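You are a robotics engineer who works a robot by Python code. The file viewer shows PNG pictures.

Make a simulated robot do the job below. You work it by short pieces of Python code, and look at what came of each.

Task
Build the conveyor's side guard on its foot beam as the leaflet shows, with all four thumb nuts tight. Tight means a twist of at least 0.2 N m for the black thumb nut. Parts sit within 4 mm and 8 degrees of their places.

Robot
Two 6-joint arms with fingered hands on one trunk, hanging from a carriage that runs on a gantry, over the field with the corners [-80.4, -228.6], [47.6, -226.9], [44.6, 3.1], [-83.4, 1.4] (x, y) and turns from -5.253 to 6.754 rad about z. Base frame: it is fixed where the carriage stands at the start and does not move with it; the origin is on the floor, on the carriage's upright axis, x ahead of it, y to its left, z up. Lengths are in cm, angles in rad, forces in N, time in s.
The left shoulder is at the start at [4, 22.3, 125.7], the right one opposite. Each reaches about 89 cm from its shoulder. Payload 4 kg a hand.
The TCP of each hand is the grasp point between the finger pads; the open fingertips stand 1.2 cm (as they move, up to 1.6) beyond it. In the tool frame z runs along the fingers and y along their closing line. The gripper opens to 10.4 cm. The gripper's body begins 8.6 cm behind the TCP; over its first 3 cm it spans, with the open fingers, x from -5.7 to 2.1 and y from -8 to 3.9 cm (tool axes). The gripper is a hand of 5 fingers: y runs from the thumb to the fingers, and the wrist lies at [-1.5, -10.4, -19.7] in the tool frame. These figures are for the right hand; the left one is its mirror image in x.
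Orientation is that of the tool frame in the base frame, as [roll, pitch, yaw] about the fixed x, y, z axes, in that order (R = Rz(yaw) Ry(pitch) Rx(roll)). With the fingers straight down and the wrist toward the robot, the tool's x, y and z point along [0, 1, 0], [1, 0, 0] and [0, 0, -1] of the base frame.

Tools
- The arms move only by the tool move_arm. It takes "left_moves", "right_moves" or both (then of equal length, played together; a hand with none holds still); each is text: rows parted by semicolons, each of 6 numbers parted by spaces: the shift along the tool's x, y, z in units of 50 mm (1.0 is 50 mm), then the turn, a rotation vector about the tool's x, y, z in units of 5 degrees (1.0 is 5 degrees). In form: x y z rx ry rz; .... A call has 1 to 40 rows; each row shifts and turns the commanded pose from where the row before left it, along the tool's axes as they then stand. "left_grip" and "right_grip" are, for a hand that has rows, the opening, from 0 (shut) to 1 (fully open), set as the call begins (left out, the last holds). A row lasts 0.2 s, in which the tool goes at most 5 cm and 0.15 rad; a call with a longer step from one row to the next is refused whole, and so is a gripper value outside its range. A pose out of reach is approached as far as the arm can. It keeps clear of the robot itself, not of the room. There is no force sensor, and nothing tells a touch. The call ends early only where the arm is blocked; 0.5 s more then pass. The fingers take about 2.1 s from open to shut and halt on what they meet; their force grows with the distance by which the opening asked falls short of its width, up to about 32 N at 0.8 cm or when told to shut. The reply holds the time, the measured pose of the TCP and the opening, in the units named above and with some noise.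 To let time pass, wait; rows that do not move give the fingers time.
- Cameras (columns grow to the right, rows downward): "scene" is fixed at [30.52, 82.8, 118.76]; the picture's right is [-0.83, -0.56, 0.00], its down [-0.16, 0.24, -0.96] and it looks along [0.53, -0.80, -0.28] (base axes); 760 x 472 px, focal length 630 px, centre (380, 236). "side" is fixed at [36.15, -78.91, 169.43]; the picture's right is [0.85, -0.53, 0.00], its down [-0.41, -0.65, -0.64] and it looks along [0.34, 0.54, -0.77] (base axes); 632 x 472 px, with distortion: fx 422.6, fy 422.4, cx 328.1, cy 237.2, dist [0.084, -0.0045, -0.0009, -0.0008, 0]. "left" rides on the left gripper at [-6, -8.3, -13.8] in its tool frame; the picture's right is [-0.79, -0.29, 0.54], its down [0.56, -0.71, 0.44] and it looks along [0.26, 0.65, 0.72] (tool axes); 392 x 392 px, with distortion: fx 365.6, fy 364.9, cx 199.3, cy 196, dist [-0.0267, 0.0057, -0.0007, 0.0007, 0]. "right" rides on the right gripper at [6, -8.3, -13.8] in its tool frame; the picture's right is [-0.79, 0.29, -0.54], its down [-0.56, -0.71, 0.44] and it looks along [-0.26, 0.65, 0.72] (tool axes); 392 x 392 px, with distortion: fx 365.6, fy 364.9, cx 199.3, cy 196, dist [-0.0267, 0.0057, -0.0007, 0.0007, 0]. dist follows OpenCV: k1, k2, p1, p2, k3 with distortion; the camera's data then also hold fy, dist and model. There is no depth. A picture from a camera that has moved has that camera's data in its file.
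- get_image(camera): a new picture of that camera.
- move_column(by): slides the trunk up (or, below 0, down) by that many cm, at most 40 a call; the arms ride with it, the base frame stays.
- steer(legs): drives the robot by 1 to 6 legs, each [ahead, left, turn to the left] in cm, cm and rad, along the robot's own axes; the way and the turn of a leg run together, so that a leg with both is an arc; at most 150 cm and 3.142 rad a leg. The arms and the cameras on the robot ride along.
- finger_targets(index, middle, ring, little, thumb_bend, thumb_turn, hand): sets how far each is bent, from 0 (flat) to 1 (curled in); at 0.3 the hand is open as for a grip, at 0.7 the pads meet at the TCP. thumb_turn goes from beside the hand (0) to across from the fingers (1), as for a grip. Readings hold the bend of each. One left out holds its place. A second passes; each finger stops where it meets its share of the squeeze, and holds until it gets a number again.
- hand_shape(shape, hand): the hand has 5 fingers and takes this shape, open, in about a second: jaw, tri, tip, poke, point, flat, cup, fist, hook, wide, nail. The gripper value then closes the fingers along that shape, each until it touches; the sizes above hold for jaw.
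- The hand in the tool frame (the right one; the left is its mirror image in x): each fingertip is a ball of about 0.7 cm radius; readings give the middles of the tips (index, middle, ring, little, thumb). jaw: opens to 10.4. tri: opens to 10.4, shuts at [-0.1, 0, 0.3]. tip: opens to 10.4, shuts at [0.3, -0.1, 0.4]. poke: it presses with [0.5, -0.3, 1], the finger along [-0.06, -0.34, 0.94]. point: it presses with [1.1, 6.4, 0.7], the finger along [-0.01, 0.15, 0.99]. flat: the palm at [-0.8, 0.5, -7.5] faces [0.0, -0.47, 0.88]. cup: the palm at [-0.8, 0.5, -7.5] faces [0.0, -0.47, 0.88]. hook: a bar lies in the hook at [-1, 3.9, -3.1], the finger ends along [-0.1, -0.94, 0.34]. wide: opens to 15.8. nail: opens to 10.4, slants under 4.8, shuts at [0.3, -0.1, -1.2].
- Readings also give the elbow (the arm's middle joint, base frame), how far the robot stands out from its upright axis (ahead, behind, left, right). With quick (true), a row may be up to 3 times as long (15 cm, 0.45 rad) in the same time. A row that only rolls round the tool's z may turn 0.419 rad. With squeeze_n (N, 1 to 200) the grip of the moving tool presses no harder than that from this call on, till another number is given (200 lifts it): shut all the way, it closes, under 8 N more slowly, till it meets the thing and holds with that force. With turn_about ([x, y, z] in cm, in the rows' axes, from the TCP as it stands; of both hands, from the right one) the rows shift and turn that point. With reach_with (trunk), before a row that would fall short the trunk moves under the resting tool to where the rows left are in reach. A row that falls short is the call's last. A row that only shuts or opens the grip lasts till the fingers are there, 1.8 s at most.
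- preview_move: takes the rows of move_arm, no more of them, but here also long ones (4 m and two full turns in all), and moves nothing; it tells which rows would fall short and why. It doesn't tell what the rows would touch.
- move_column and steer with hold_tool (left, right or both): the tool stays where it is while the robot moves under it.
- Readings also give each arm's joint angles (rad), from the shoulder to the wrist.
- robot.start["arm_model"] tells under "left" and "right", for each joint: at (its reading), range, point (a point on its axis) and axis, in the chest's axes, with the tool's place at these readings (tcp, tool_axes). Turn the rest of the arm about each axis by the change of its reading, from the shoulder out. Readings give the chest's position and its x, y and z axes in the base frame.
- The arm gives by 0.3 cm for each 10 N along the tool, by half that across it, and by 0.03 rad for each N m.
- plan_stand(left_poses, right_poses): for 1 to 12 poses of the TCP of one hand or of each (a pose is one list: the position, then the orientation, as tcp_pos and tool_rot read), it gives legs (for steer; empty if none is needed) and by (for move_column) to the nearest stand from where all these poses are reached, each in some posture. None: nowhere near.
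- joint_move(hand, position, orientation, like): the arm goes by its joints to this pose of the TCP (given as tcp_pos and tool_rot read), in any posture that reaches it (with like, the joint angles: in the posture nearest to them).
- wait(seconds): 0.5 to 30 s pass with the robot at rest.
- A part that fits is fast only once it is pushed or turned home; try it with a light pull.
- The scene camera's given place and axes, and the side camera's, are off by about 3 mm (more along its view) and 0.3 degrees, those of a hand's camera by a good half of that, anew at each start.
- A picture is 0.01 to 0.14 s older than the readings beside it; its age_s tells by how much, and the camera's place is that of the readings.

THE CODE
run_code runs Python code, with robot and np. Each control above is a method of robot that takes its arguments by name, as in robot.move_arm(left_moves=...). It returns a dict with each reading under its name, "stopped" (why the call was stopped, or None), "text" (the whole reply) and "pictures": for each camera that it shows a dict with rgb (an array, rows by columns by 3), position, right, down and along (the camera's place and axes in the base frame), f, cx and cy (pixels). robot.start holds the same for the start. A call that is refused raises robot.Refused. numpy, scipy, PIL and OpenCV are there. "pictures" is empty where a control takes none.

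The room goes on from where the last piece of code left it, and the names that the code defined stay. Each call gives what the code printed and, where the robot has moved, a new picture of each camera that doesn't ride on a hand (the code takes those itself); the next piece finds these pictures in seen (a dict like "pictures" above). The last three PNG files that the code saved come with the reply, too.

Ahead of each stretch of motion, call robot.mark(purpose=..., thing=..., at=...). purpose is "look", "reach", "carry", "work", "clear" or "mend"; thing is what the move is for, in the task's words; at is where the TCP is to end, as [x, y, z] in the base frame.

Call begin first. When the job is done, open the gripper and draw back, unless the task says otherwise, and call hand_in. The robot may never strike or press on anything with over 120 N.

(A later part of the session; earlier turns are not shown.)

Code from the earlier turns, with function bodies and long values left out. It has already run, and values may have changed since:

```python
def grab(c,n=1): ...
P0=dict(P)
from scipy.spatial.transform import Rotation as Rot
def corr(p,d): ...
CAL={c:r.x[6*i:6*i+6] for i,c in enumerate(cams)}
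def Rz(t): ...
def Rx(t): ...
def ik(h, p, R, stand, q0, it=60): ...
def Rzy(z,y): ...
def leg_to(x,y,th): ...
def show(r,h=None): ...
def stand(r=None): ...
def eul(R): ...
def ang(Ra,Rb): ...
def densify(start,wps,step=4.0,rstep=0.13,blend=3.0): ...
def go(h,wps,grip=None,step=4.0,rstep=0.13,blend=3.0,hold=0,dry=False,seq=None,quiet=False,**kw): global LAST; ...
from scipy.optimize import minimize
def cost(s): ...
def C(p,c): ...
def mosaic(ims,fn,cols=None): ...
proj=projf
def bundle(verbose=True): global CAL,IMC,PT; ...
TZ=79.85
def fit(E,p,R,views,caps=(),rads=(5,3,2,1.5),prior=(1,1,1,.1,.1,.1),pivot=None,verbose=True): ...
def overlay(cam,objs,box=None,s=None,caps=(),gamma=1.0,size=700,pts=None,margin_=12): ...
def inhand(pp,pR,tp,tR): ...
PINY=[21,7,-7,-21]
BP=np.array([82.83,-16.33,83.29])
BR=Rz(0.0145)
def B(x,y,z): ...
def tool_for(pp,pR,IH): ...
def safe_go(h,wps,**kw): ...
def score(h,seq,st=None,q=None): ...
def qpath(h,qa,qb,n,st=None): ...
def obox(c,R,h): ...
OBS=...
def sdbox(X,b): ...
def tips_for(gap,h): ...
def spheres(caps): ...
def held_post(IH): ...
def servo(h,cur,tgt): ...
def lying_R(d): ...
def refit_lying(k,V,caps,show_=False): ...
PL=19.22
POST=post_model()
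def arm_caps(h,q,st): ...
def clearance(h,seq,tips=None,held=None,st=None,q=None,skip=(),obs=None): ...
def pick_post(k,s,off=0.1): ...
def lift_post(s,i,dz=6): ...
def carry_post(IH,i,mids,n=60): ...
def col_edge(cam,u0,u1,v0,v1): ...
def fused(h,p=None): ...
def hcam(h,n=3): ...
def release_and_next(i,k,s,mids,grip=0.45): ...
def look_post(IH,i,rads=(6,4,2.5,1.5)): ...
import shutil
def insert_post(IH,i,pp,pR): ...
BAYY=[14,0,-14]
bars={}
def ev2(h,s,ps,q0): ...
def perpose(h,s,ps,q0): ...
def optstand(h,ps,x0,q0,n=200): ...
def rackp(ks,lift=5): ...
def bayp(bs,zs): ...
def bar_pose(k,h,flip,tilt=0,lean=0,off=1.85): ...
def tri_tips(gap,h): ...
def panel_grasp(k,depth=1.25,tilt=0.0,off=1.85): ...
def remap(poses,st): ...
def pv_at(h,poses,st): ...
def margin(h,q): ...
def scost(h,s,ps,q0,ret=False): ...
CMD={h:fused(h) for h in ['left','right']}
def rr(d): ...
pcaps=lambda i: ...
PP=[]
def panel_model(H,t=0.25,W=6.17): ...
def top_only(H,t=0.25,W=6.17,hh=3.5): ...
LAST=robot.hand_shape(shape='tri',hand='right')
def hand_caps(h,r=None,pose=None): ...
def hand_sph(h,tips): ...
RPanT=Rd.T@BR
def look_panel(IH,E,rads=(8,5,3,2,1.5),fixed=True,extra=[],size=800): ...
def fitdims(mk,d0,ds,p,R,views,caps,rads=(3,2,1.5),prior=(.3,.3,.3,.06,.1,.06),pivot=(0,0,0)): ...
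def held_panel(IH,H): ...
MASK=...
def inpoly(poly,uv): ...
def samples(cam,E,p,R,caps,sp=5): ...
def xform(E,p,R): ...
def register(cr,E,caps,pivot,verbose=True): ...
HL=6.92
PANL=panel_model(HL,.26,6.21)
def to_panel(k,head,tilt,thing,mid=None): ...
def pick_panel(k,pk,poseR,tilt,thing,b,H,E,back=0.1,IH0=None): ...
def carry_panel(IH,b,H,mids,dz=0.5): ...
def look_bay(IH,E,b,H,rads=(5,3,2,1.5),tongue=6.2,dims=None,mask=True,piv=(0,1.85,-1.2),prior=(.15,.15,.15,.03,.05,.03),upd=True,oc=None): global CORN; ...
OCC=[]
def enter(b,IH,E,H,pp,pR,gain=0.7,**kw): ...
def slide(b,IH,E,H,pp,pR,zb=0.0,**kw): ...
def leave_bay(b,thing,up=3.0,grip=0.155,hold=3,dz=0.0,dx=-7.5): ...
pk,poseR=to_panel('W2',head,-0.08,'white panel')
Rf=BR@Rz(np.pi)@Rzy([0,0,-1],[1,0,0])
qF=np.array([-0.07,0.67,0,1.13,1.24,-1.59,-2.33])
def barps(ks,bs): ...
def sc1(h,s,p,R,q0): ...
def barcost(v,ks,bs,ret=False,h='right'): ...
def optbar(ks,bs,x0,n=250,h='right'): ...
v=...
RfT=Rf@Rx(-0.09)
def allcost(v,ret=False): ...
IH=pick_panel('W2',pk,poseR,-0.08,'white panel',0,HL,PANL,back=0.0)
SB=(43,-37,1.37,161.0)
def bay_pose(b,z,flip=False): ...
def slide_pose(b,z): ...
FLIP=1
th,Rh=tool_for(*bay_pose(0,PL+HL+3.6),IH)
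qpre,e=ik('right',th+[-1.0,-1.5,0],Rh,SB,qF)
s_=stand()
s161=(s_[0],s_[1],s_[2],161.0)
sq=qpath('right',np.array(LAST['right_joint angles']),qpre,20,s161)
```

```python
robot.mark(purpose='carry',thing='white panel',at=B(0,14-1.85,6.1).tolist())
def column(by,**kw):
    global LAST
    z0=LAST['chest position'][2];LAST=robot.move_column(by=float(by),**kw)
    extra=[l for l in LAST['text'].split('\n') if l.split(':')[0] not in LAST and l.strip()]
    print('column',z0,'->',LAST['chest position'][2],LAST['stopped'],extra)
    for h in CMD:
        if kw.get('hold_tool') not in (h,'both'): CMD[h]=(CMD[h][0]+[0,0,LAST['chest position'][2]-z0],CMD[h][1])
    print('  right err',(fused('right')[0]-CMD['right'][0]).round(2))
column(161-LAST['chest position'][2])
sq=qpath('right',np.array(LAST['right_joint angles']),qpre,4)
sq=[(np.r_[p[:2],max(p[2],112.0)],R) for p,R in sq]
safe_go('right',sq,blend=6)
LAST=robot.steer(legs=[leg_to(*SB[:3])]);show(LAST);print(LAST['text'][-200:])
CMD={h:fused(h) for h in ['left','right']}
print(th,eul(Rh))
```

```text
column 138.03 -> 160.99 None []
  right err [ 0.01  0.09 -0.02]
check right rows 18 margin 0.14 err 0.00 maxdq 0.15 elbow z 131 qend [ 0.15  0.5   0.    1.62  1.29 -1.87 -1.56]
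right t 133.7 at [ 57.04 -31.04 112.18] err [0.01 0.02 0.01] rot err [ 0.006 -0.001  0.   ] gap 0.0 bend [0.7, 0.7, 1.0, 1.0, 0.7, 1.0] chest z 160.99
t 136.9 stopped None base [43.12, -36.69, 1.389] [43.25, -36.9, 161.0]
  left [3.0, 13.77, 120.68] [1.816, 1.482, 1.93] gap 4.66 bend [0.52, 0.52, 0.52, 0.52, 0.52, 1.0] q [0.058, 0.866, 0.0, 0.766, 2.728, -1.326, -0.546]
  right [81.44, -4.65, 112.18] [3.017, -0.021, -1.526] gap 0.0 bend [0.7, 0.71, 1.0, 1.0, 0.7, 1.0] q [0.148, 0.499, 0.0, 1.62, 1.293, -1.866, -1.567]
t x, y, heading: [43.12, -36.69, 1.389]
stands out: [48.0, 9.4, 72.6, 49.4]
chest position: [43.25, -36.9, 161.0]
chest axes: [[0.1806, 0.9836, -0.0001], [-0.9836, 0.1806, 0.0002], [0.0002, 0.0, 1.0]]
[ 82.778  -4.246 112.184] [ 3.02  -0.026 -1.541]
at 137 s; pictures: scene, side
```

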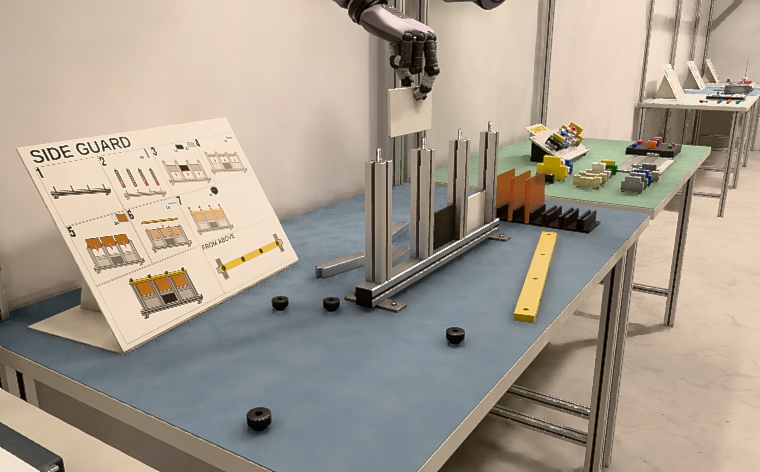

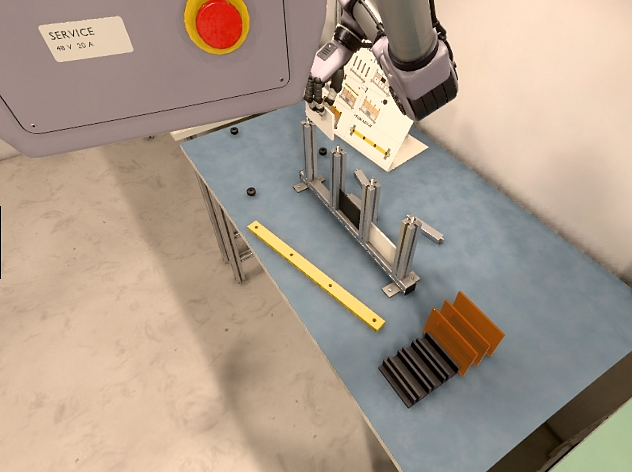

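```python
def look_bay(IH,E,b,H,rads=(5,3,2,1.5),tongue=6.2,dims=None,mask=True,piv=(0,1.85,-1.2),prior=(.15,.15,.15,.03,.05,.03),upd=True):
    sg=-1 if FLIP else 1
    cr,(tp,tR)=hcam('right',3);caps=hand_caps('right',pose=(tp,tR))
    if mask is not False: cr['mask']=MASK['right'] if mask is True else mask;cr['own']=caps
    pp,pR=tp+tR@IH[0],tR@IH[1]
    ocap=[(pp+pR@np.array([0,-5.7,-z]),pp+pR@np.array([0,5.7,-z]),0.7) for z in np.arange(0.4,H,0.7)] if H>3 else [(pp+pR@np.array([x,-4.6,-z]),pp+pR@np.array([x,4.6,-z]),0.85) for x in(-.6,0,.6) for z in(.6,1.4)]+[(pp+pR@np.array([0,-5.9,-z]),pp+pR@np.array([0,5.9,-z]),0.45) for z in(.3,.75,1.25,1.7)]
    ocap+=OCC
    G=xform(POST,*PP[b])+xform(POST,*PP[b+1])
    cr,(a,A)=register(cr,G,caps+ocap,B(0,BAYY[b],PL));tp,tR=A.T@(tp-a),A.T@tR
    V=[cr,C(grab('scene',4),'scene'),C(grab('side',4),'side')]
    if upd:
        for i in(b,b+1):
            n_=fit(POST,*PP[i],V[:1],caps+ocap,rads=(2.5,1.5),prior=(.02,.02,.01,.004,.004,.02),verbose=False)
            print(' post',i,'top moved',(n_[0]+n_[1][:,2]*PL-PP[i][0]-PP[i][1][:,2]*PL).round(3),'yaw',np.degrees(eul(BR.T@n_[1])[2]).round(1));PP[i]=n_
        G=xform(POST,*PP[b])+xform(POST,*PP[b+1])
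    pp,pR=tp+tR@IH[0],tR@IH[1]
    pcap=[(B(0,y,1.5),B(0,y,PL-1.8),1.9) for y in PINY]
    if dims:
        (pp,pR),dm=fitdims(*dims,pp,pR,V,caps+pcap,prior=prior);E=dims[0](*dm)
    else: pp,pR=fit(E,pp,pR,V,caps+pcap,rads=rads,prior=prior,pivot=piv)
    IH2=inhand(pp,pR,tp,tR);print('in hand',IH2[0],np.degrees(Rot.from_matrix(IH2[1]@RPanT.T).as_rotvec()))
    global CORN;CORN=[]
    for s,nm,i in((1,'+y',b),(-1,'-y',b+1)):
        slot=PP[i][0]+PP[i][1]@np.array([0,-s*(7-tongue),PL]);CORN.append(BR.T@(pp+pR@np.array([0,sg*s*tongue,-H])-slot))
        print(nm,'lower corner rel slot',CORN[-1])
    CORN=np.array(CORN)
    print('tilt',np.degrees(Rot.from_matrix(BR.T@pR@Rz(np.pi*FLIP)).as_rotvec()))
    objs=[(E,pp,pR),(G,np.zeros(3),np.eye(3))]
    cs=[proj(cr,pp+pR@np.array([0,s*tongue,-H]))[0] for s in(1,-1)]
    bx=lambda c,r=32:(int(np.clip(c[0]-r,0,392-2*r)),int(np.clip(c[1]-r,0,392-2*r)),int(np.clip(c[0]-r,0,392-2*r))+2*r,int(np.clip(c[1]-r,0,392-2*r))+2*r)
    ims=[overlay(cr,objs,caps=caps,size=600,box=(0,100,392,392))]+[overlay(cr,objs,caps=caps,size=440,box=bx(c)) for c in cs]
    for v in V[1:]:
        try: ims.append(overlay(v,objs[:1],caps=caps,size=330,margin_=10))
        except Exception: pass
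    mosaic(ims,'a.png',3)
    return IH2,(pp,pR),(tp,tR),V
th,Rh=tool_for(*bay_pose(0,PL+HL+0.65),IH)
safe_go('right',[(th+[0,0,2.6],Rh,1.5),(th+[0,0,0.8],Rh,1.2),(th,Rh,0.8)],blend=1)
IH,(pp,pR),(tp,tR),V=look_bay(IH,PANL,0,HL,rads=(6,4,2.5,1.5))
```

```text
check right rows 4 margin 0.15 err 0.00 maxdq 0.05 elbow z 131 qend [ 0.19  0.47  0.    1.47  1.22 -1.84 -1.67]
right t 138.3 at [ 82.87  -4.17 109.19] err [ 0.09  0.08 -0.04] rot err [0.001 0.004 0.004] gap 0.0 bend [0.7, 0.71, 1.0, 1.0, 0.7, 1.0] chest z 161.0
fit n [81] rms px [0.25] dx [-0.053  0.068  0.051  0.002 -0.002  0.   ] sd [0.017 0.008 0.029 0.002 0.003 0.002]
 post 0 top moved [0.002 0.004 0.   ] yaw -0.1
 post 1 top moved [-0.044 -0.011 -0.001] yaw 0.7
fit n [124, 42, 22] rms px [0.27, 0.45, 0.42] dx [ 0.061 -0.04   0.027 -0.004  0.005 -0.038] sd [0.013 0.008 0.016 0.002 0.001 0.001]
in hand [-1.8    0.091 -0.91 ] [ 6.638 -1.45   2.728]
+y lower corner rel slot [ 0.381 -0.029  0.595]
-y lower corner rel slot [ 0.006 -0.012  0.639]
tilt [-0.188  0.657 -1.722]
at 138 s; pictures: scene, side, a.png
```

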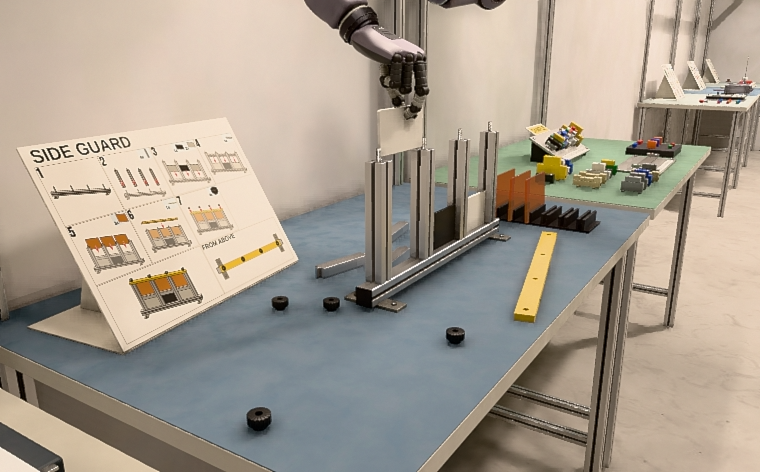

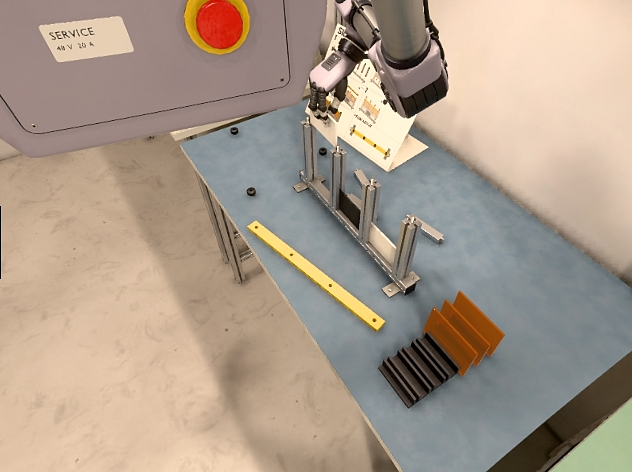

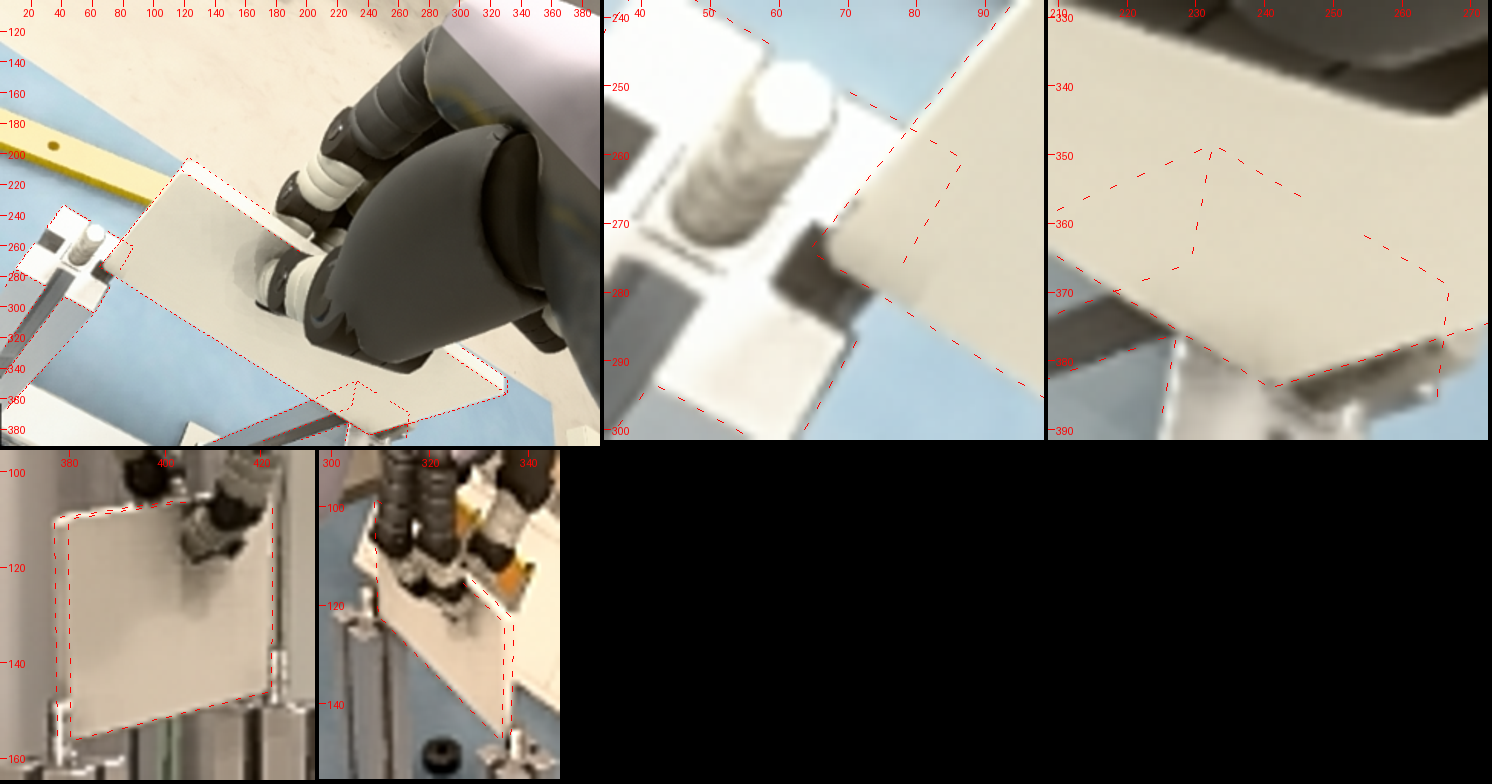

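```python
def align(b,IH,E,H,pp,pR,tolx=0.11,toly=0.2,tries=2,**kw):
    for t in range(tries):
        w=servo('right',(pp,pR),bay_pose(b,PL+H+0.27))
        go('right',[w],step=0.4,hold=1)
        IH,(pp,pR),tt,V=look_bay(IH,E,b,H,**kw)
        if np.abs(CORN[:,0]).max()<tolx and abs(CORN[:,1].mean())<toly: return IH,(pp,pR),tt,V
    raise Exception('not aligned')
IH,(pp,pR),(tp,tR),V=align(0,IH,PANL,HL,pp,pR)
shutil.copy('a.png','b.png')
IH,(pp,pR),(tp,tR),V=enter(0,IH,PANL,HL,pp,pR)
wf=servo('right',(pp,pR),slide_pose(0,HL+0.15))
s_=stand()
for zc in (161,155,150,142):
    print(zc,ik('right',*wf,(s_[0],s_[1],s_[2],zc),qF)[0].round(2),clearance('right',[wf],st=(s_[0],s_[1],s_[2],zc),q=qF)[:3])
```

```text
check right rows 3 margin 0.15 err 0.00 maxdq 0.02 elbow z 131 qend [ 0.19  0.45  0.    1.47  1.19 -1.86 -1.7 ]
right t 138.9 at [ 82.71  -4.29 108.89] err [ 0.14 -0.04 -0.  ] rot err [-0.001  0.001 -0.003] gap 0.0 bend [0.7, 0.71, 1.0, 1.0, 0.7, 1.0] chest z 161.0
fit n [79] rms px [0.26] dx [ 0.003 -0.035  0.032  0.001 -0.003  0.   ] sd [0.016 0.007 0.039 0.001 0.003 0.002]
 post 0 top moved [-0.008  0.008 -0.   ] yaw 0.2
 post 1 top moved [-0.003 -0.006 -0.002] yaw 1.0
fit n [123, 42, 22] rms px [0.2, 0.42, 0.32] dx [ 0.001 -0.005 -0.001 -0.001  0.001 -0.   ] sd [0.012 0.008 0.016 0.002 0.001 0.001]
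in hand [-1.796  0.089 -0.907] [ 6.602 -1.403  2.756]
+y lower corner rel slot [ 0.078 -0.117  0.348]
-y lower corner rel slot [-0.025 -0.091  0.364]
tilt [-0.063 -0.071 -0.478]
check right rows 4 margin 0.15 err 0.00 maxdq 0.01 elbow z 131 qend [ 0.2   0.43  0.    1.43  1.17 -1.85 -1.73]
right t 140.7 at [ 82.58  -4.08 107.92] err [0.01 0.1  0.03] rot err [-0.001 -0.    -0.002] gap 0.0 bend [0.7, 0.71, 1.0, 1.0, 0.7, 1.0] chest z 161.0
fit n [87] rms px [0.24] dx [-0.093  0.085 -0.006  0.    -0.002 -0.   ] sd [0.015 0.007 0.033 0.001 0.003 0.002]
 post 0 top moved [-0.017  0.027  0.001] yaw -0.3
 post 1 top moved [ 0.004  0.002 -0.003] yaw 0.9
fit n [114, 39, 22] rms px [0.22, 0.38, 0.3] dx [ 0.001  0.017 -0.003 -0.    -0.002  0.005] sd [0.013 0.008 0.016 0.002 0.001 0.002]
in hand [-1.814  0.098 -0.903] [ 6.698 -1.357  2.471]
+y lower corner rel slot [-0.045  0.011 -0.674]
-y lower corner rel slot [-0.003  0.062 -0.644]
tilt [-0.103 -0.263  0.326]
161 [ 0.41  0.26  0.    0.62  0.91 -1.46 -2.26] (np.float64(-3.44742639084017), 9, [(-9, 'reach', 0)])
155 [ 0.46  0.3   0.    0.64  0.93 -1.58 -2.21] (np.float64(0.42621956547771145), np.float64(0.5285047771682392), [(1.04, 'P1', 0)])
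150 [ 0.29  0.35  0.    1.08  1.03 -1.73 -1.98] (np.float64(0.27764208939242074), np.float64(0.3630262279897358), [(1.04, 'P1', 0)])
142 [ 0.2   0.45  0.    1.45  1.19 -1.85 -1.72] (np.float64(0.15509503141773107), np.float64(0.6139496283800288), [(0.38, 'S2', 0)])
at 141 s; pictures: scene, side, b.png, a.png
```

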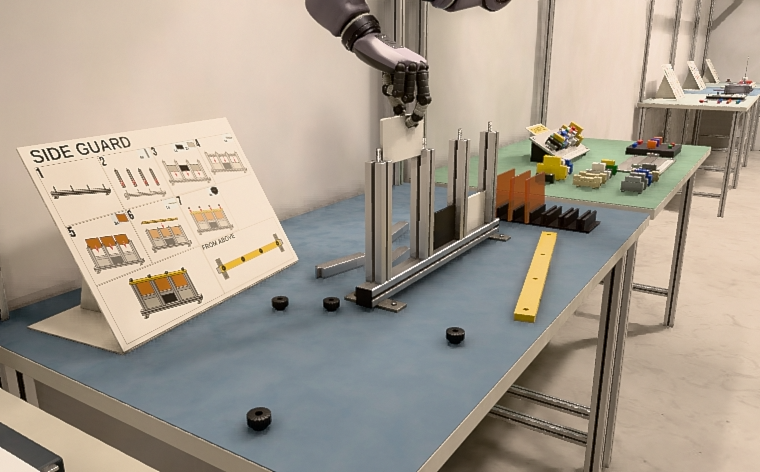

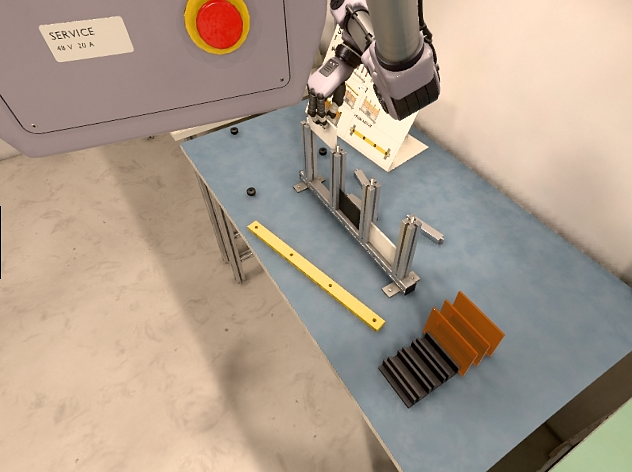

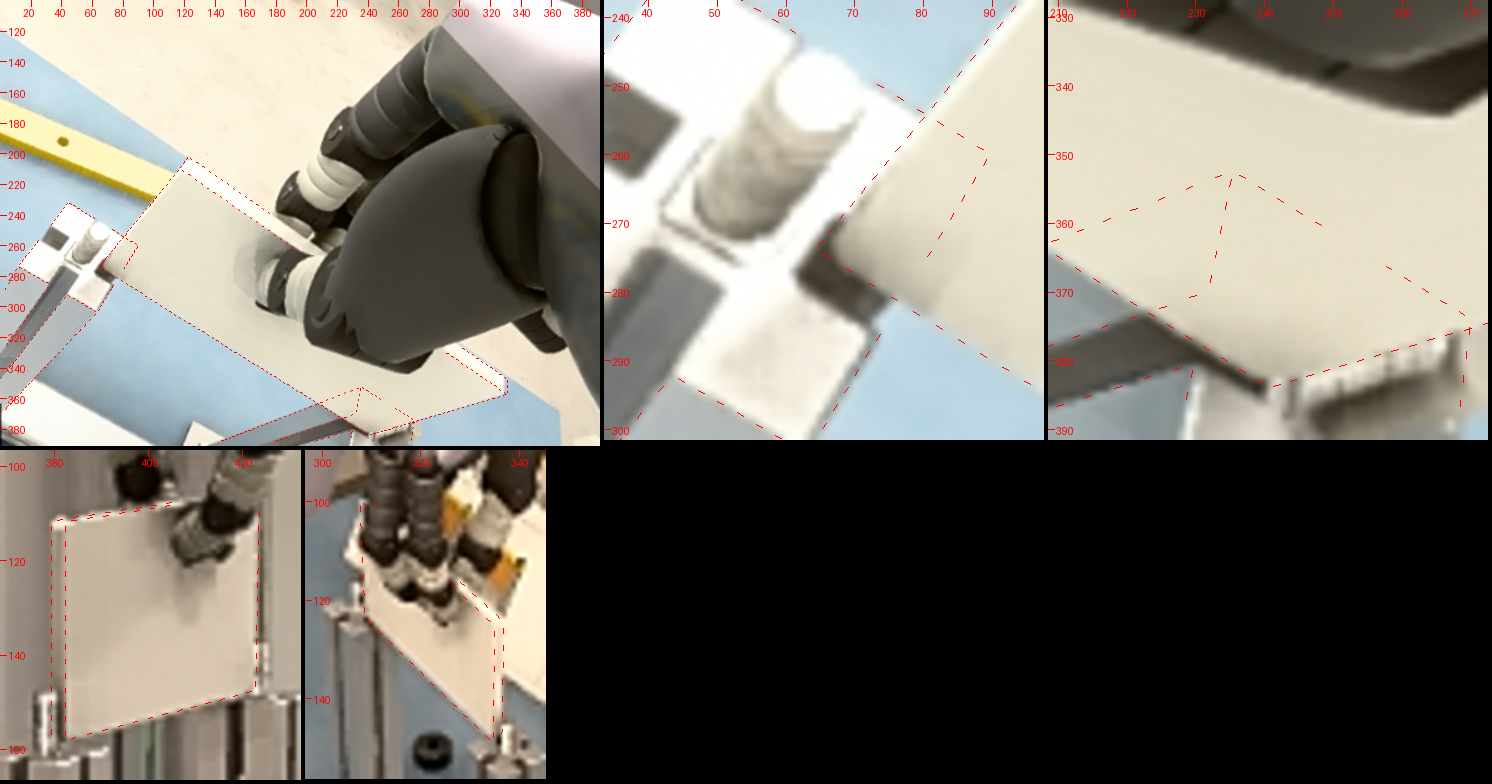

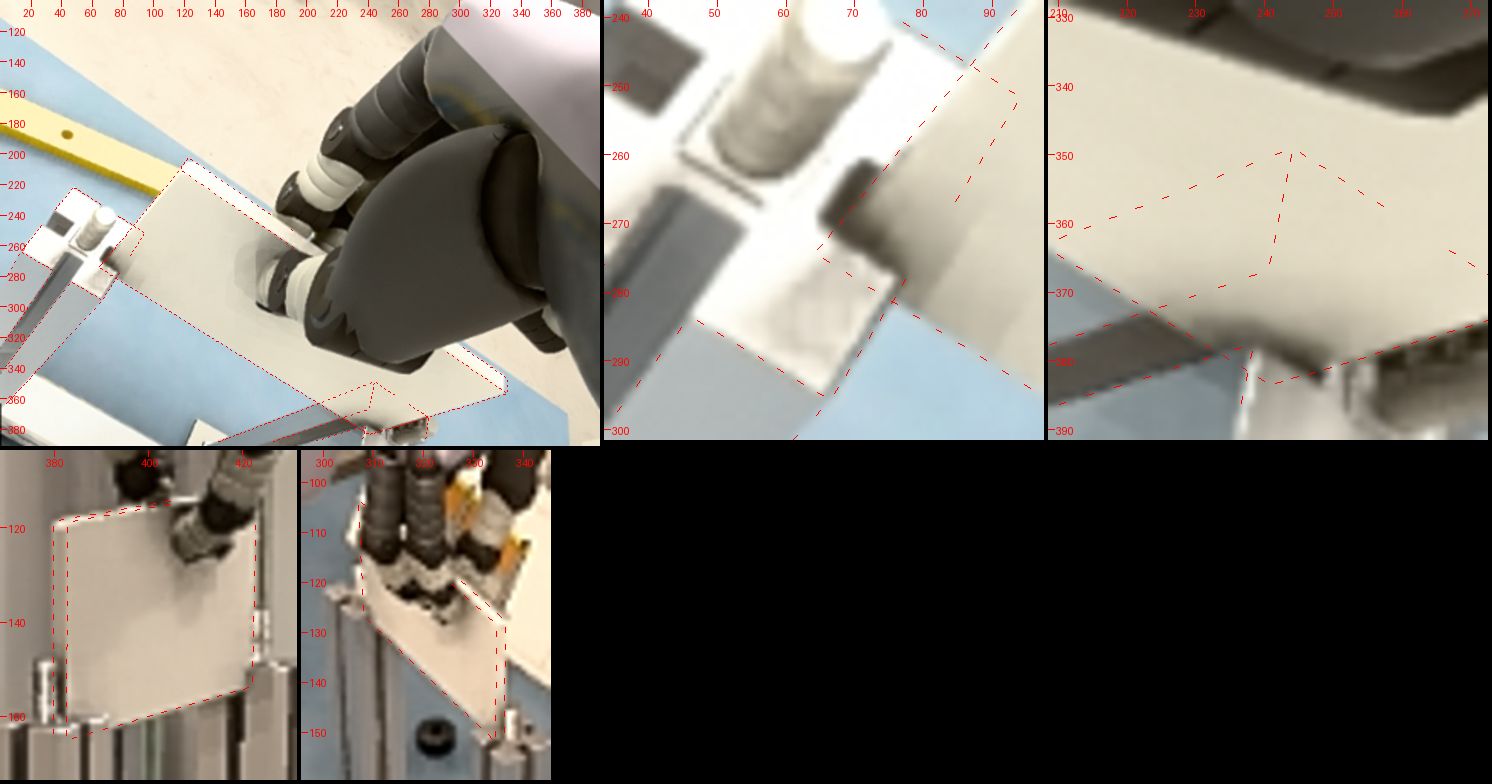

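```python
def stz(z): s_=stand();return (s_[0],s_[1],s_[2],z)
OBS3=dict(OBS);OBS3['low0']=obox(B(0,BAYY[0],3.5),BR,(.27,6.2,3.5))
def clr2(h,p,R,st,q0,gap=3.2,obs=None):
    q,e=ik(h,p,R,st,q0,60)
    if e>0.05: return 'reach %.1f'%e
    Cs,Rs=hand_sph(h,tips_for(gap,h));X=Cs@R.T+p;obs=obs or OBS3
    a=min((round(float((sdbox(X,b)-Rs).min()),1),k) for k,b in obs.items() if k!='table')
    Ca,Ra_=spheres(arm_caps(h,q,st));b_=min((round(float((sdbox(Ca,b)-Ra_).min()),1),k) for k,b in obs.items())
    return 'm %.2f'%margin(h,q),q.round(2).tolist(),a,b_
for k in '123':
    for tilt in ([0,-0.1,-0.17] if k=='2' else [-0.03]):
        p,R=bar_pose(k,'right',1,tilt=tilt)
        for z in (138,142,145,148): print(k,tilt,z,clr2('right',p,R,stz(z),qF))
```

```text
1 -0.03 138 ('m 0.39', [0.3, 0.61, 0.0, 1.01, 1.23, -1.62, -1.9], (5.6, 'leaflet'), (1.0, 'S2'))
1 -0.03 142 ('m 0.46', [0.44, 0.54, 0.0, 0.69, 1.12, -1.55, -2.09], (5.6, 'leaflet'), (3.7, 'S2'))
1 -0.03 145 reach 1.4
1 -0.03 148 reach 3.9
2 0 138 ('m 0.26', [0.0, 0.61, 0.0, 1.45, 1.2, -1.75, -1.99], (1.3, 'beam'), (-3.3, 'S3'))
2 0 142 ('m 0.30', [0.06, 0.54, 0.0, 1.27, 1.1, -1.71, -2.11], (1.3, 'beam'), (0.1, 'S3'))
2 0 145 ('m 0.34', [0.13, 0.48, 0.0, 1.1, 1.03, -1.66, -2.21], (1.3, 'beam'), (1.1, 'S2'))
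2 0 148 ('m 0.41', [0.22, 0.44, 0.0, 0.88, 0.96, -1.6, -2.33], (1.3, 'beam'), (2.1, 'S2'))
2 -0.1 138 ('m 0.21', [0.06, 0.61, 0.0, 1.32, 1.27, -1.8, -2.05], (1.5, 'beam'), (-2.6, 'S3'))
2 -0.1 142 ('m 0.24', [0.14, 0.54, 0.0, 1.12, 1.16, -1.77, -2.19], (1.5, 'beam'), (1.5, 'S3'))
2 -0.1 145 ('m 0.29', [0.23, 0.49, 0.0, 0.92, 1.07, -1.72, -2.31], (1.5, 'beam'), (1.7, 'S2'))
2 -0.1 148 ('m 0.39', [0.39, 0.44, 0.0, 0.56, 0.97, -1.61, -2.5], (1.5, 'beam'), (4.0, 'S2'))
2 -0.17 138 ('m 0.16', [0.12, 0.61, 0.0, 1.23, 1.31, -1.84, -2.1], (1.6, 'beam'), (-1.6, 'S3'))
2 -0.17 142 ('m 0.20', [0.21, 0.53, 0.0, 1.0, 1.18, -1.81, -2.25], (1.6, 'beam'), (1.9, 'S2'))
2 -0.17 145 ('m 0.26', [0.33, 0.48, 0.0, 0.73, 1.07, -1.74, -2.4], (1.6, 'beam'), (2.6, 'S2'))
2 -0.17 148 reach 1.4
3 -0.03 138 ('m 0.49', [-0.36, 0.98, 0.0, 1.34, 1.62, -1.52, -2.32], (10.7, 'beam'), (10.4, 'S3'))
3 -0.03 142 ('m 0.43', [-0.22, 0.84, 0.0, 1.15, 1.45, -1.58, -2.42], (10.7, 'beam'), (7.9, 'S3'))
3 -0.03 145 ('m 0.41', [-0.09, 0.75, 0.0, 0.95, 1.33, -1.59, -2.53], (10.7, 'beam'), (7.2, 'S3'))
3 -0.03 148 ('m 0.30', [0.1, 0.67, 0.0, 0.64, 1.18, -1.57, -2.71], (10.7, 'beam'), (8.6, 'S3'))
at 141 s; pictures: none, as the robot has not moved
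```

```python
p0_,R0c=CMD['right'];dzt=wf[0][2]-p0_[2];print(dzt,wf[0]-p0_,ang(R0c,wf[1]))
mid=(np.r_[wf[0][:2],p0_[2]-5.5],wf[1])
go('right',[mid],step=1.4)
column(-11)
w,dq,cl,q=clearance('right',[wf]);print(w,cl)
go('right',[(wf[0]+[0,0,0.9],wf[1],1.2),(wf[0],wf[1],0.5)],blend=0.01)
IH,(pp,pR),(tp,tR),V=look_bay(IH,PANL,0,HL,upd=False)
```

```text
-18.404620999994336 [  0.092  -0.055 -18.405] 0.005620377893545833
check right rows 4 margin 0.18 err 0.00 maxdq 0.07 elbow z 131 qend [ 0.26  0.37  0.    1.18  1.06 -1.77 -1.91]
right t 141.9 at [ 82.57  -4.37 102.48] err [-0.09 -0.13  0.09] rot err [-0.003 -0.002  0.001] gap 0.0 bend [0.7, 0.71, 1.0, 1.0, 0.7, 1.0] chest z 161.0
column 161.0 -> 150.01 None []
  right err [-0.08 -0.01  0.07]
0.2777432488940623 [(1.04, 'P1', 0)]
check right rows 3 margin 0.26 err 0.00 maxdq 0.07 elbow z 120 qend [ 0.29  0.35  0.    1.07  1.03 -1.73 -1.98]
right t 144.8 at [82.65 -4.24 89.65] err [-0.   -0.    0.16] rot err [-0.003 -0.003 -0.   ] gap 0.0 bend [0.7, 0.71, 1.0, 1.0, 0.7, 1.0] chest z 150.01
fit n [255] rms px [0.17] dx [-0.057  0.041  0.082  0.003  0.    -0.001] sd [0.017 0.004 0.047 0.    0.002 0.001]
fit n [64, 12, 6] rms px [0.35, 0.22, 0.18] dx [ 0.016  0.     0.016  0.01   0.002 -0.005] sd [0.018 0.15  0.023 0.006 0.002 0.004]
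in hand [-1.799  0.074 -0.941] [ 6.577 -1.96   2.725]
+y lower corner rel slot [  0.053  -0.083 -18.937]
-y lower corner rel slot [  0.035  -0.032 -19.011]
tilt [ 0.375 -0.114  0.05 ]
at 145 s; pictures: scene, side, a.png
```

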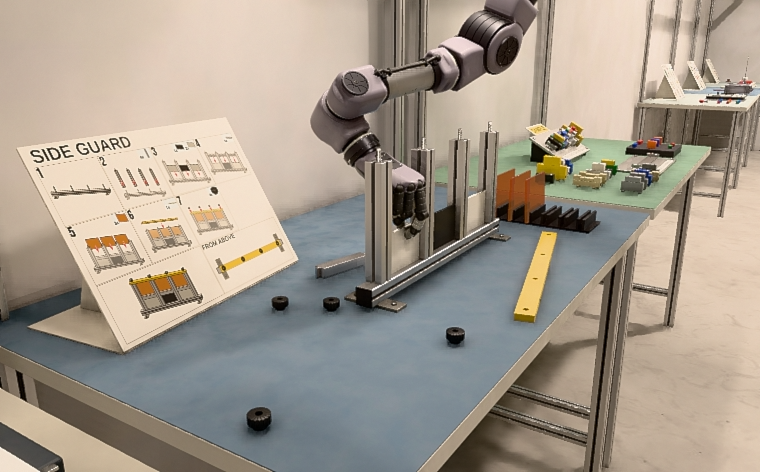

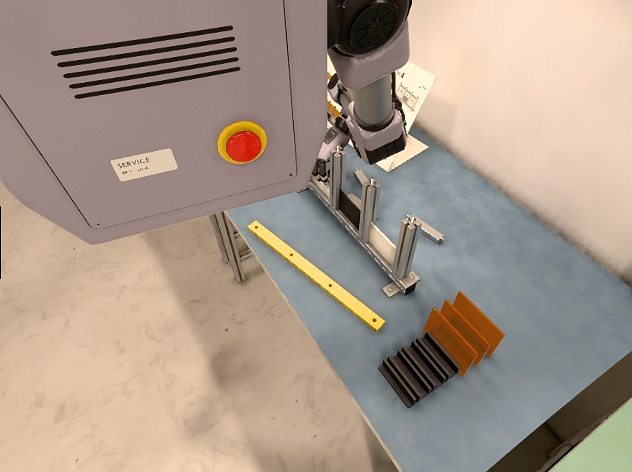

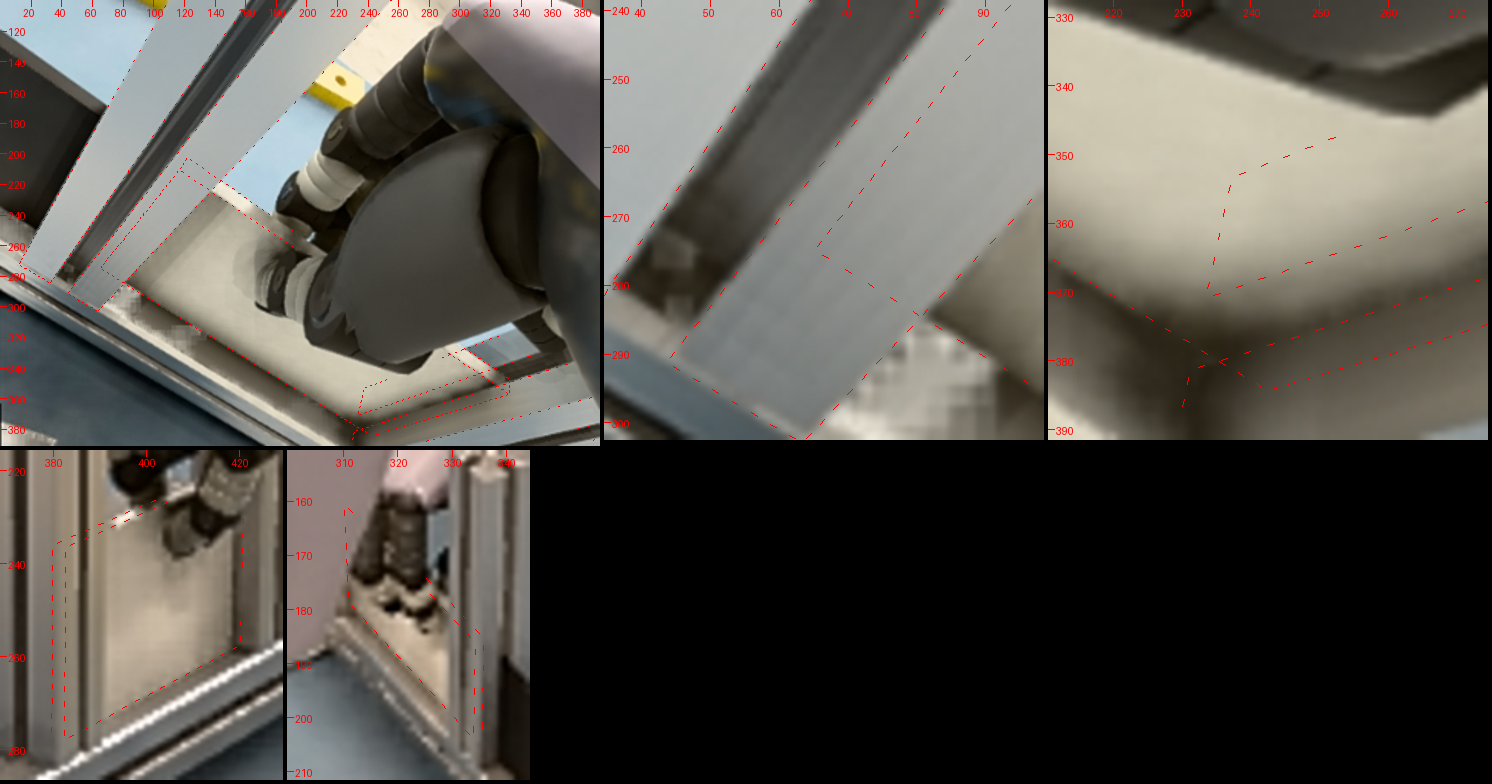

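```python
def bar_model(H=2.0,w=1.2,L=5.42,t=0.25,LT=6.18):
    X,Y,Z=np.eye(3);E=[]
    poly=[(-w,-L),(-w,L),(-t,L),(-t,LT),(t,LT),(t,L),(w,L),(w,-L),(t,-L),(t,-LT),(-t,-LT),(-t,-L)]
    nrm=[-X,Y,-X,Y,X,Y,X,-Y,X,-Y,-X,-Y]
    for i in range(12):
        a=np.array([*poly[i],0.]);b=np.array([*poly[(i+1)%12],0.]);n=nrm[i]
        E.append((a,b,[Z,n],1.0))
        if i in(0,6,3,9,2,4,8,10): E.append((a-H*Z,b-H*Z,[n,n],0.7 if i in(0,6) else 0.5))
        if i not in(2,5,8,11): E.append((a,a-H*Z,[n,nrm[i-1]],0.8))
    return E
VB=[IMC['scene'],IMC['side'],corr(P0['right'],CAL['right']),IMC['L1']]
bcap=[(B(0,-24,-1.5),B(0,24,-1.5),2.0)]+[(B(0,y,0),B(0,y,4.6),.6) for y in PINY]
BARP={}
for k in '123':
    c,yaw=bars[k]
    (p,R),dm=fitdims(bar_model,(1.95,1.2,5.4,.25,6.18),(.1,.05,.1,.05,.1),np.r_[c[:2],TZ+1.95],Rz(yaw),VB,bcap,rads=(2,1.5),prior=(.3,.3,.1,.002,.002,.05));print(k,p,eul(R));BARP[k]=(p,R)
mosaic([overlay(VB[3],[(bar_model(),*BARP['1'])],size=600),overlay(VB[2],[(bar_model(),*BARP['3'])],size=600),overlay(VB[2],[(bar_model(),*BARP['2'])],size=600)],'a.png')
```

```text
dims [1.895 1.189 5.403 0.25  6.203] sd [0.026 0.03  0.03  0.002 0.002 0.005 0.04  0.013 0.036 0.03  0.04 ] rms 0.19501897578498123
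1 [96.287 -4.142 81.724] [ 0.    -0.    -0.202]
dims [1.92  1.242 5.395 0.243 6.162] sd [0.053 0.058 0.043 0.002 0.002 0.006 0.043 0.019 0.061 0.041 0.071] rms 0.18941207765968968
2 [ 89.954 -11.714  81.729] [ 0.    -0.     0.187]
dims [1.89  1.24  5.429 0.293 6.227] sd [0.052 0.037 0.04  0.002 0.002 0.006 0.043 0.023 0.04  0.048 0.064] rms 0.2004827011432382
3 [ 99.618 -27.79   81.807] [-0.    -0.     0.201]
at 145 s; pictures: a.png
```

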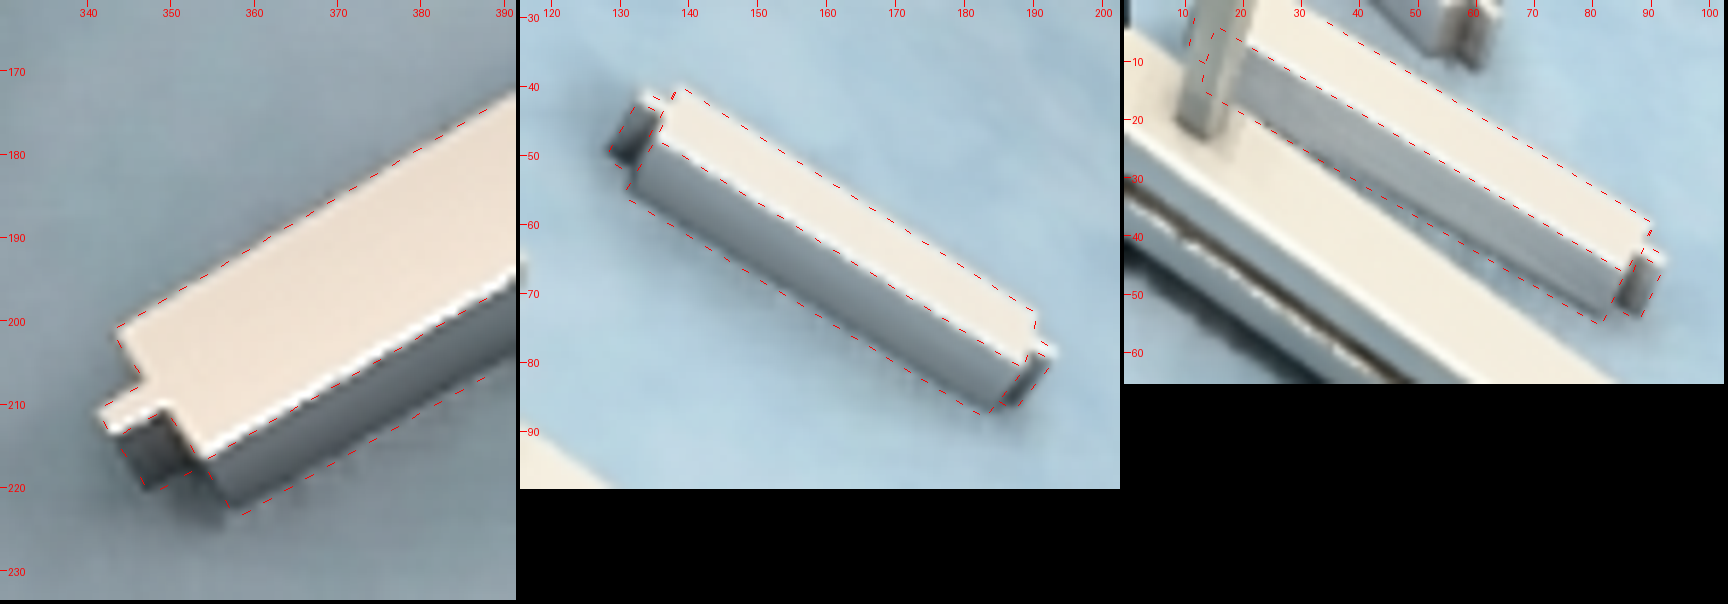

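```python
HB=1.85;BARM=bar_model(HB,1.2,5.4,.25,6.2)
OBS['low0']=OBS3['low0']
for k in '123': OBS['b'+k]=obox(BARP[k][0]-[0,0,.95],BARP[k][1],(1.2,6.2,.95))
def bar_grasp(k,tilt):
    p,R=BARP[k];Rg_=Rz(eul(R)[2]+np.pi)@Rzy([0,0,-1],[1,0,0]);Rt=Rg_@Rx(tilt)
    return np.r_[p[:2],80.87]+Rg_[:,0]*1.85-Rt[:,2]*0.35,Rt
pb,Rb=bar_grasp('1',-0.03)
head=leave_bay(0,'white panel',grip=0.34,dz=0.05,dx=7.0,hold=4)
seq=densify(CMD['right'],head+[(pb+[0,0,11],Rb)],blend=3)
w,dq,cl,q=clearance('right',seq);print(w,dq,cl)
print(clearance('right',[(pb+[0,0,3.5],Rb),(pb,Rb)],st=stz(142.5),q=q,skip=['table','b1'])[:3])
robot.mark(purpose='reach',thing='cross bar',at=pb.tolist())
safe_go('right',None,seq=seq)
column(-7.5)
def look_bar(k):
    cr,poseR=hcam('right',3);caps=hand_caps('right',pose=poseR)
    p,R=fit(BARM,BARP[k][0],Rz(eul(BARP[k][1])[2]),[cr],caps,rads=(5,3,2,1.5),prior=(.3,.3,.04,.003,.003,.03));print(k,p,eul(R),'was',BARP[k][0],'tool',poseR[0]-CMD['right'][0]);BARP[k]=(p,R)
    overlay(cr,[(BARM,p,R)],box=(0,0,392,392),size=900,caps=caps).save('a.png');print(LAST['right_fingertips'])
look_bar('1')
```

```text
check right rows 4 margin 0.28 err 0.00 maxdq 0.01 elbow z 120 qend [ 0.29  0.35  0.    1.07  1.03 -1.73 -1.98]
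right t 147.1 at [82.73 -4.35 89.54] err [ 0.07 -0.12  0.  ] rot err [-0.002 -0.004  0.001] gap 3.48 bend [0.56, 0.57, 0.95, 0.96, 0.56, 1.0] chest z 150.01
0.20631058666739377 0.10621288954655217 [(1.04, 'P1', 0), (1.03, 'P1', 1), (1.01, 'P1', 2), (1.13, 'P1', 3), (2.43, 'P1', 4), (4.47, 'P1', 5), (6.76, 'P1', 6)]
(np.float64(0.40025615053265207), np.float64(0.326389751677563), [(3.25, 'b2', 0), (1.19, 'b2', 1)])
check right rows 7 margin 0.21 err 0.00 maxdq 0.11 elbow z 120 qend [ 0.33  0.59  0.    0.95  1.2  -1.61 -1.94]
right t 149.0 at [96.06 -6.08 92.24] err [ 0.14 -0.12  0.02] rot err [-0.001  0.004  0.003] gap 3.49 bend [0.56, 0.56, 0.95, 0.96, 0.56, 1.0] chest z 150.01
column 150.01 -> 142.57 None []
  right err [ 0.07 -0.03  0.03]
fit n [67] rms px [0.32] dx [-0.254  0.166 -0.108  0.    -0.008  0.001] sd [0.043 0.021 0.079 0.003 0.008 0.004]
1 [96.033 -3.977 81.616] [ 0.002 -0.007 -0.201] was [96.287 -4.142 81.724] tool [ 0.072 -0.029  0.027]
[[0.84, 2.5, 0.38], [-1.06, 2.52, 0.46], [-2.61, -0.71, -5.59], [-4.1, -1.04, -6.24], [0.02, -2.5, 0.33]]
at 150 s; pictures: scene, side, a.png
```

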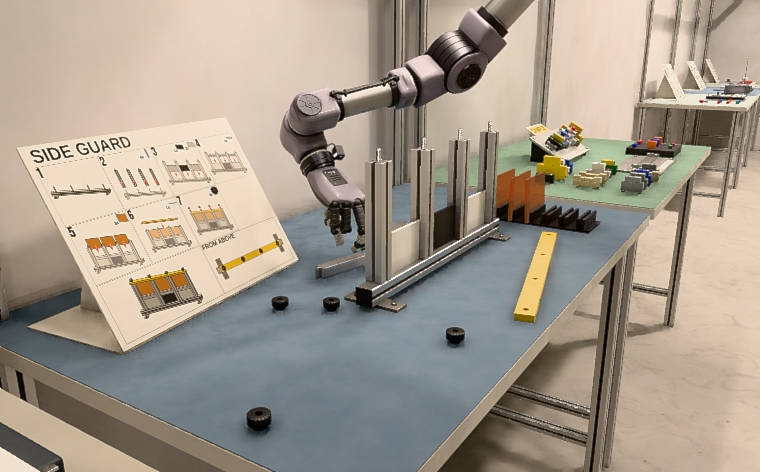

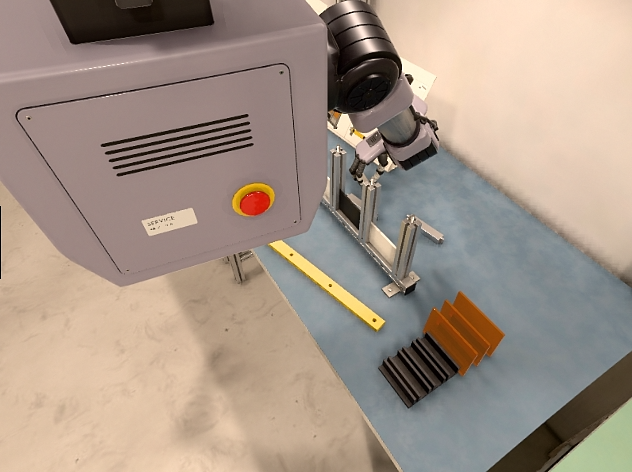

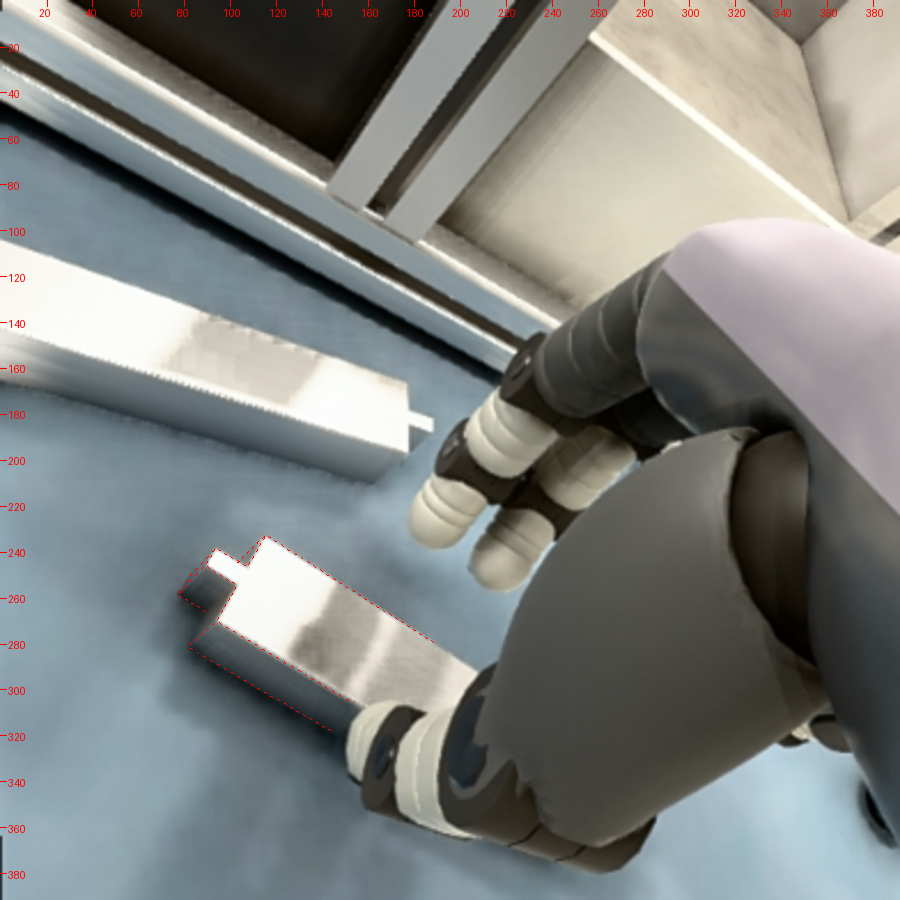

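```python
def pick_bar(k,tilt,b):
    pb,Rb=bar_grasp(k,tilt);pb=pb+Rb[:,1]*(-0.08)
    e=fused('right')[0]-CMD['right'][0];pb=pb-0.5*np.r_[e[:2],0]
    w,dq,cl,q=clearance('right',[(pb,Rb)],skip=['table','b'+k]);print(w,cl)
    go('right',[(pb+[0,0,1.5],Rb,1.2),(pb,Rb,0.8)],blend=0.01)
    go('right',None,grip=0.0,hold=4);print(LAST['right_fingertips'])
    OBS.pop('b'+k)
    robot.mark(purpose='carry',thing='cross bar',at=B(0,BAYY[b]-1.85,8.3).tolist())
    go('right',[(pb+[0,0,1.6],Rb,0.8),(pb+[0,0,4],Rb,2.4)],blend=0.01)
    return inhand_bar((np.array([-1.85,0,-0.45]),Rx(-tilt)@RPanT))
MASKB=np.array([(290,105),(272,138),(272,146),(232,152),(218,156),(206,186),(206,194),(186,200),(180,232),(205,245),(212,262),(205,275),(170,285),(156,300),(156,325),(165,338),(200,350),(265,368),(290,352),(293,338),(333,316),(353,336),(372,332),(392,372),(400,372),(400,90),(320,90)],float)
def inhand_bar(IH):
    cr,(tp,tR)=hcam('right',3);caps=hand_caps('right',pose=(tp,tR));cr['mask']=MASKB;cr['own']=caps
    V=[cr,C(grab('scene',4),'scene')]
    pcap=[(B(0,y,1.5),B(0,y,PL-1),2.1) for y in PINY]+[(B(0,-21,z),B(0,21,z),1.2) for z in(0,2,4,6)]
    pp,pR=fit(BARM,tp+tR@IH[0],tR@IH[1],V,caps+pcap,rads=(8,5,3,2,1.5),prior=(.15,.15,.15,.04,.08,.04),pivot=(0,1.85,-0.9))
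    IH2=inhand(pp,pR,tp,tR);print('in hand',IH2[0],np.degrees(Rot.from_matrix(IH2[1]@RPanT.T).as_rotvec()),LAST['right_fingertips'])
    mosaic([overlay(cr,[(BARM,pp,pR)],caps=caps,size=1000,box=(60,140,392,392)),overlay(V[1],[(BARM,pp,pR)],size=600)],'a.png')
    return IH2
IH=pick_bar('1',-0.03,0)
```

```text
0.46887751979158176 [(1.02, 'b2', 0)]
check right rows 4 margin 0.42 err 0.00 maxdq 0.09 elbow z 116 qend [ 0.46  0.53  0.    0.65  1.11 -1.54 -2.12]
right t 151.7 at [95.78 -5.83 81.36] err [ 0.06 -0.04  0.14] rot err [-0.001  0.004  0.003] gap 3.48 bend [0.56, 0.56, 0.95, 0.96, 0.56, 1.0] chest z 142.57
check right rows 4 margin 0.47 err 0.00 maxdq 0.01 elbow z 117 qend [ 0.46  0.53  0.    0.65  1.11 -1.54 -2.12]
right t 153.6 at [95.78 -5.81 81.36] err [ 0.06 -0.02  0.14] rot err [-0.001  0.004  0.003] gap 1.4 bend [0.64, 0.64, 1.0, 1.0, 0.61, 1.0] chest z 142.57
[[0.73, 1.49, 0.38], [-1.02, 1.53, 0.4], [-2.65, -0.65, -6.46], [-4.27, -0.86, -6.86], [-0.13, -1.67, 0.15]]
check right rows 3 margin 0.40 err 0.00 maxdq 0.17 elbow z 116 qend [ 0.31  0.6   0.    0.99  1.22 -1.61 -1.91]
right t 154.8 at [95.72 -5.86 85.17] err [ 0.01 -0.07 -0.05] rot err [-0.     0.     0.003] gap 1.38 bend [0.64, 0.64, 1.0, 1.0, 0.61, 1.0] chest z 142.57
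fit n [87, 31] rms px [0.39, 0.24] dx [-0.064  0.007 -0.045  0.001 -0.058  0.003] sd [0.018 0.013 0.027 0.004 0.006 0.003]
in hand [-1.833  0.122 -0.423] [ 4.976 -0.721 -0.206] [[0.73, 1.49, 0.38], [-1.02, 1.53, 0.4], [-2.68, -0.38, -6.62], [-4.32, -0.61, -7.01], [0.05, -1.81, 0.21]]
at 155 s; pictures: scene, side, a.png
```

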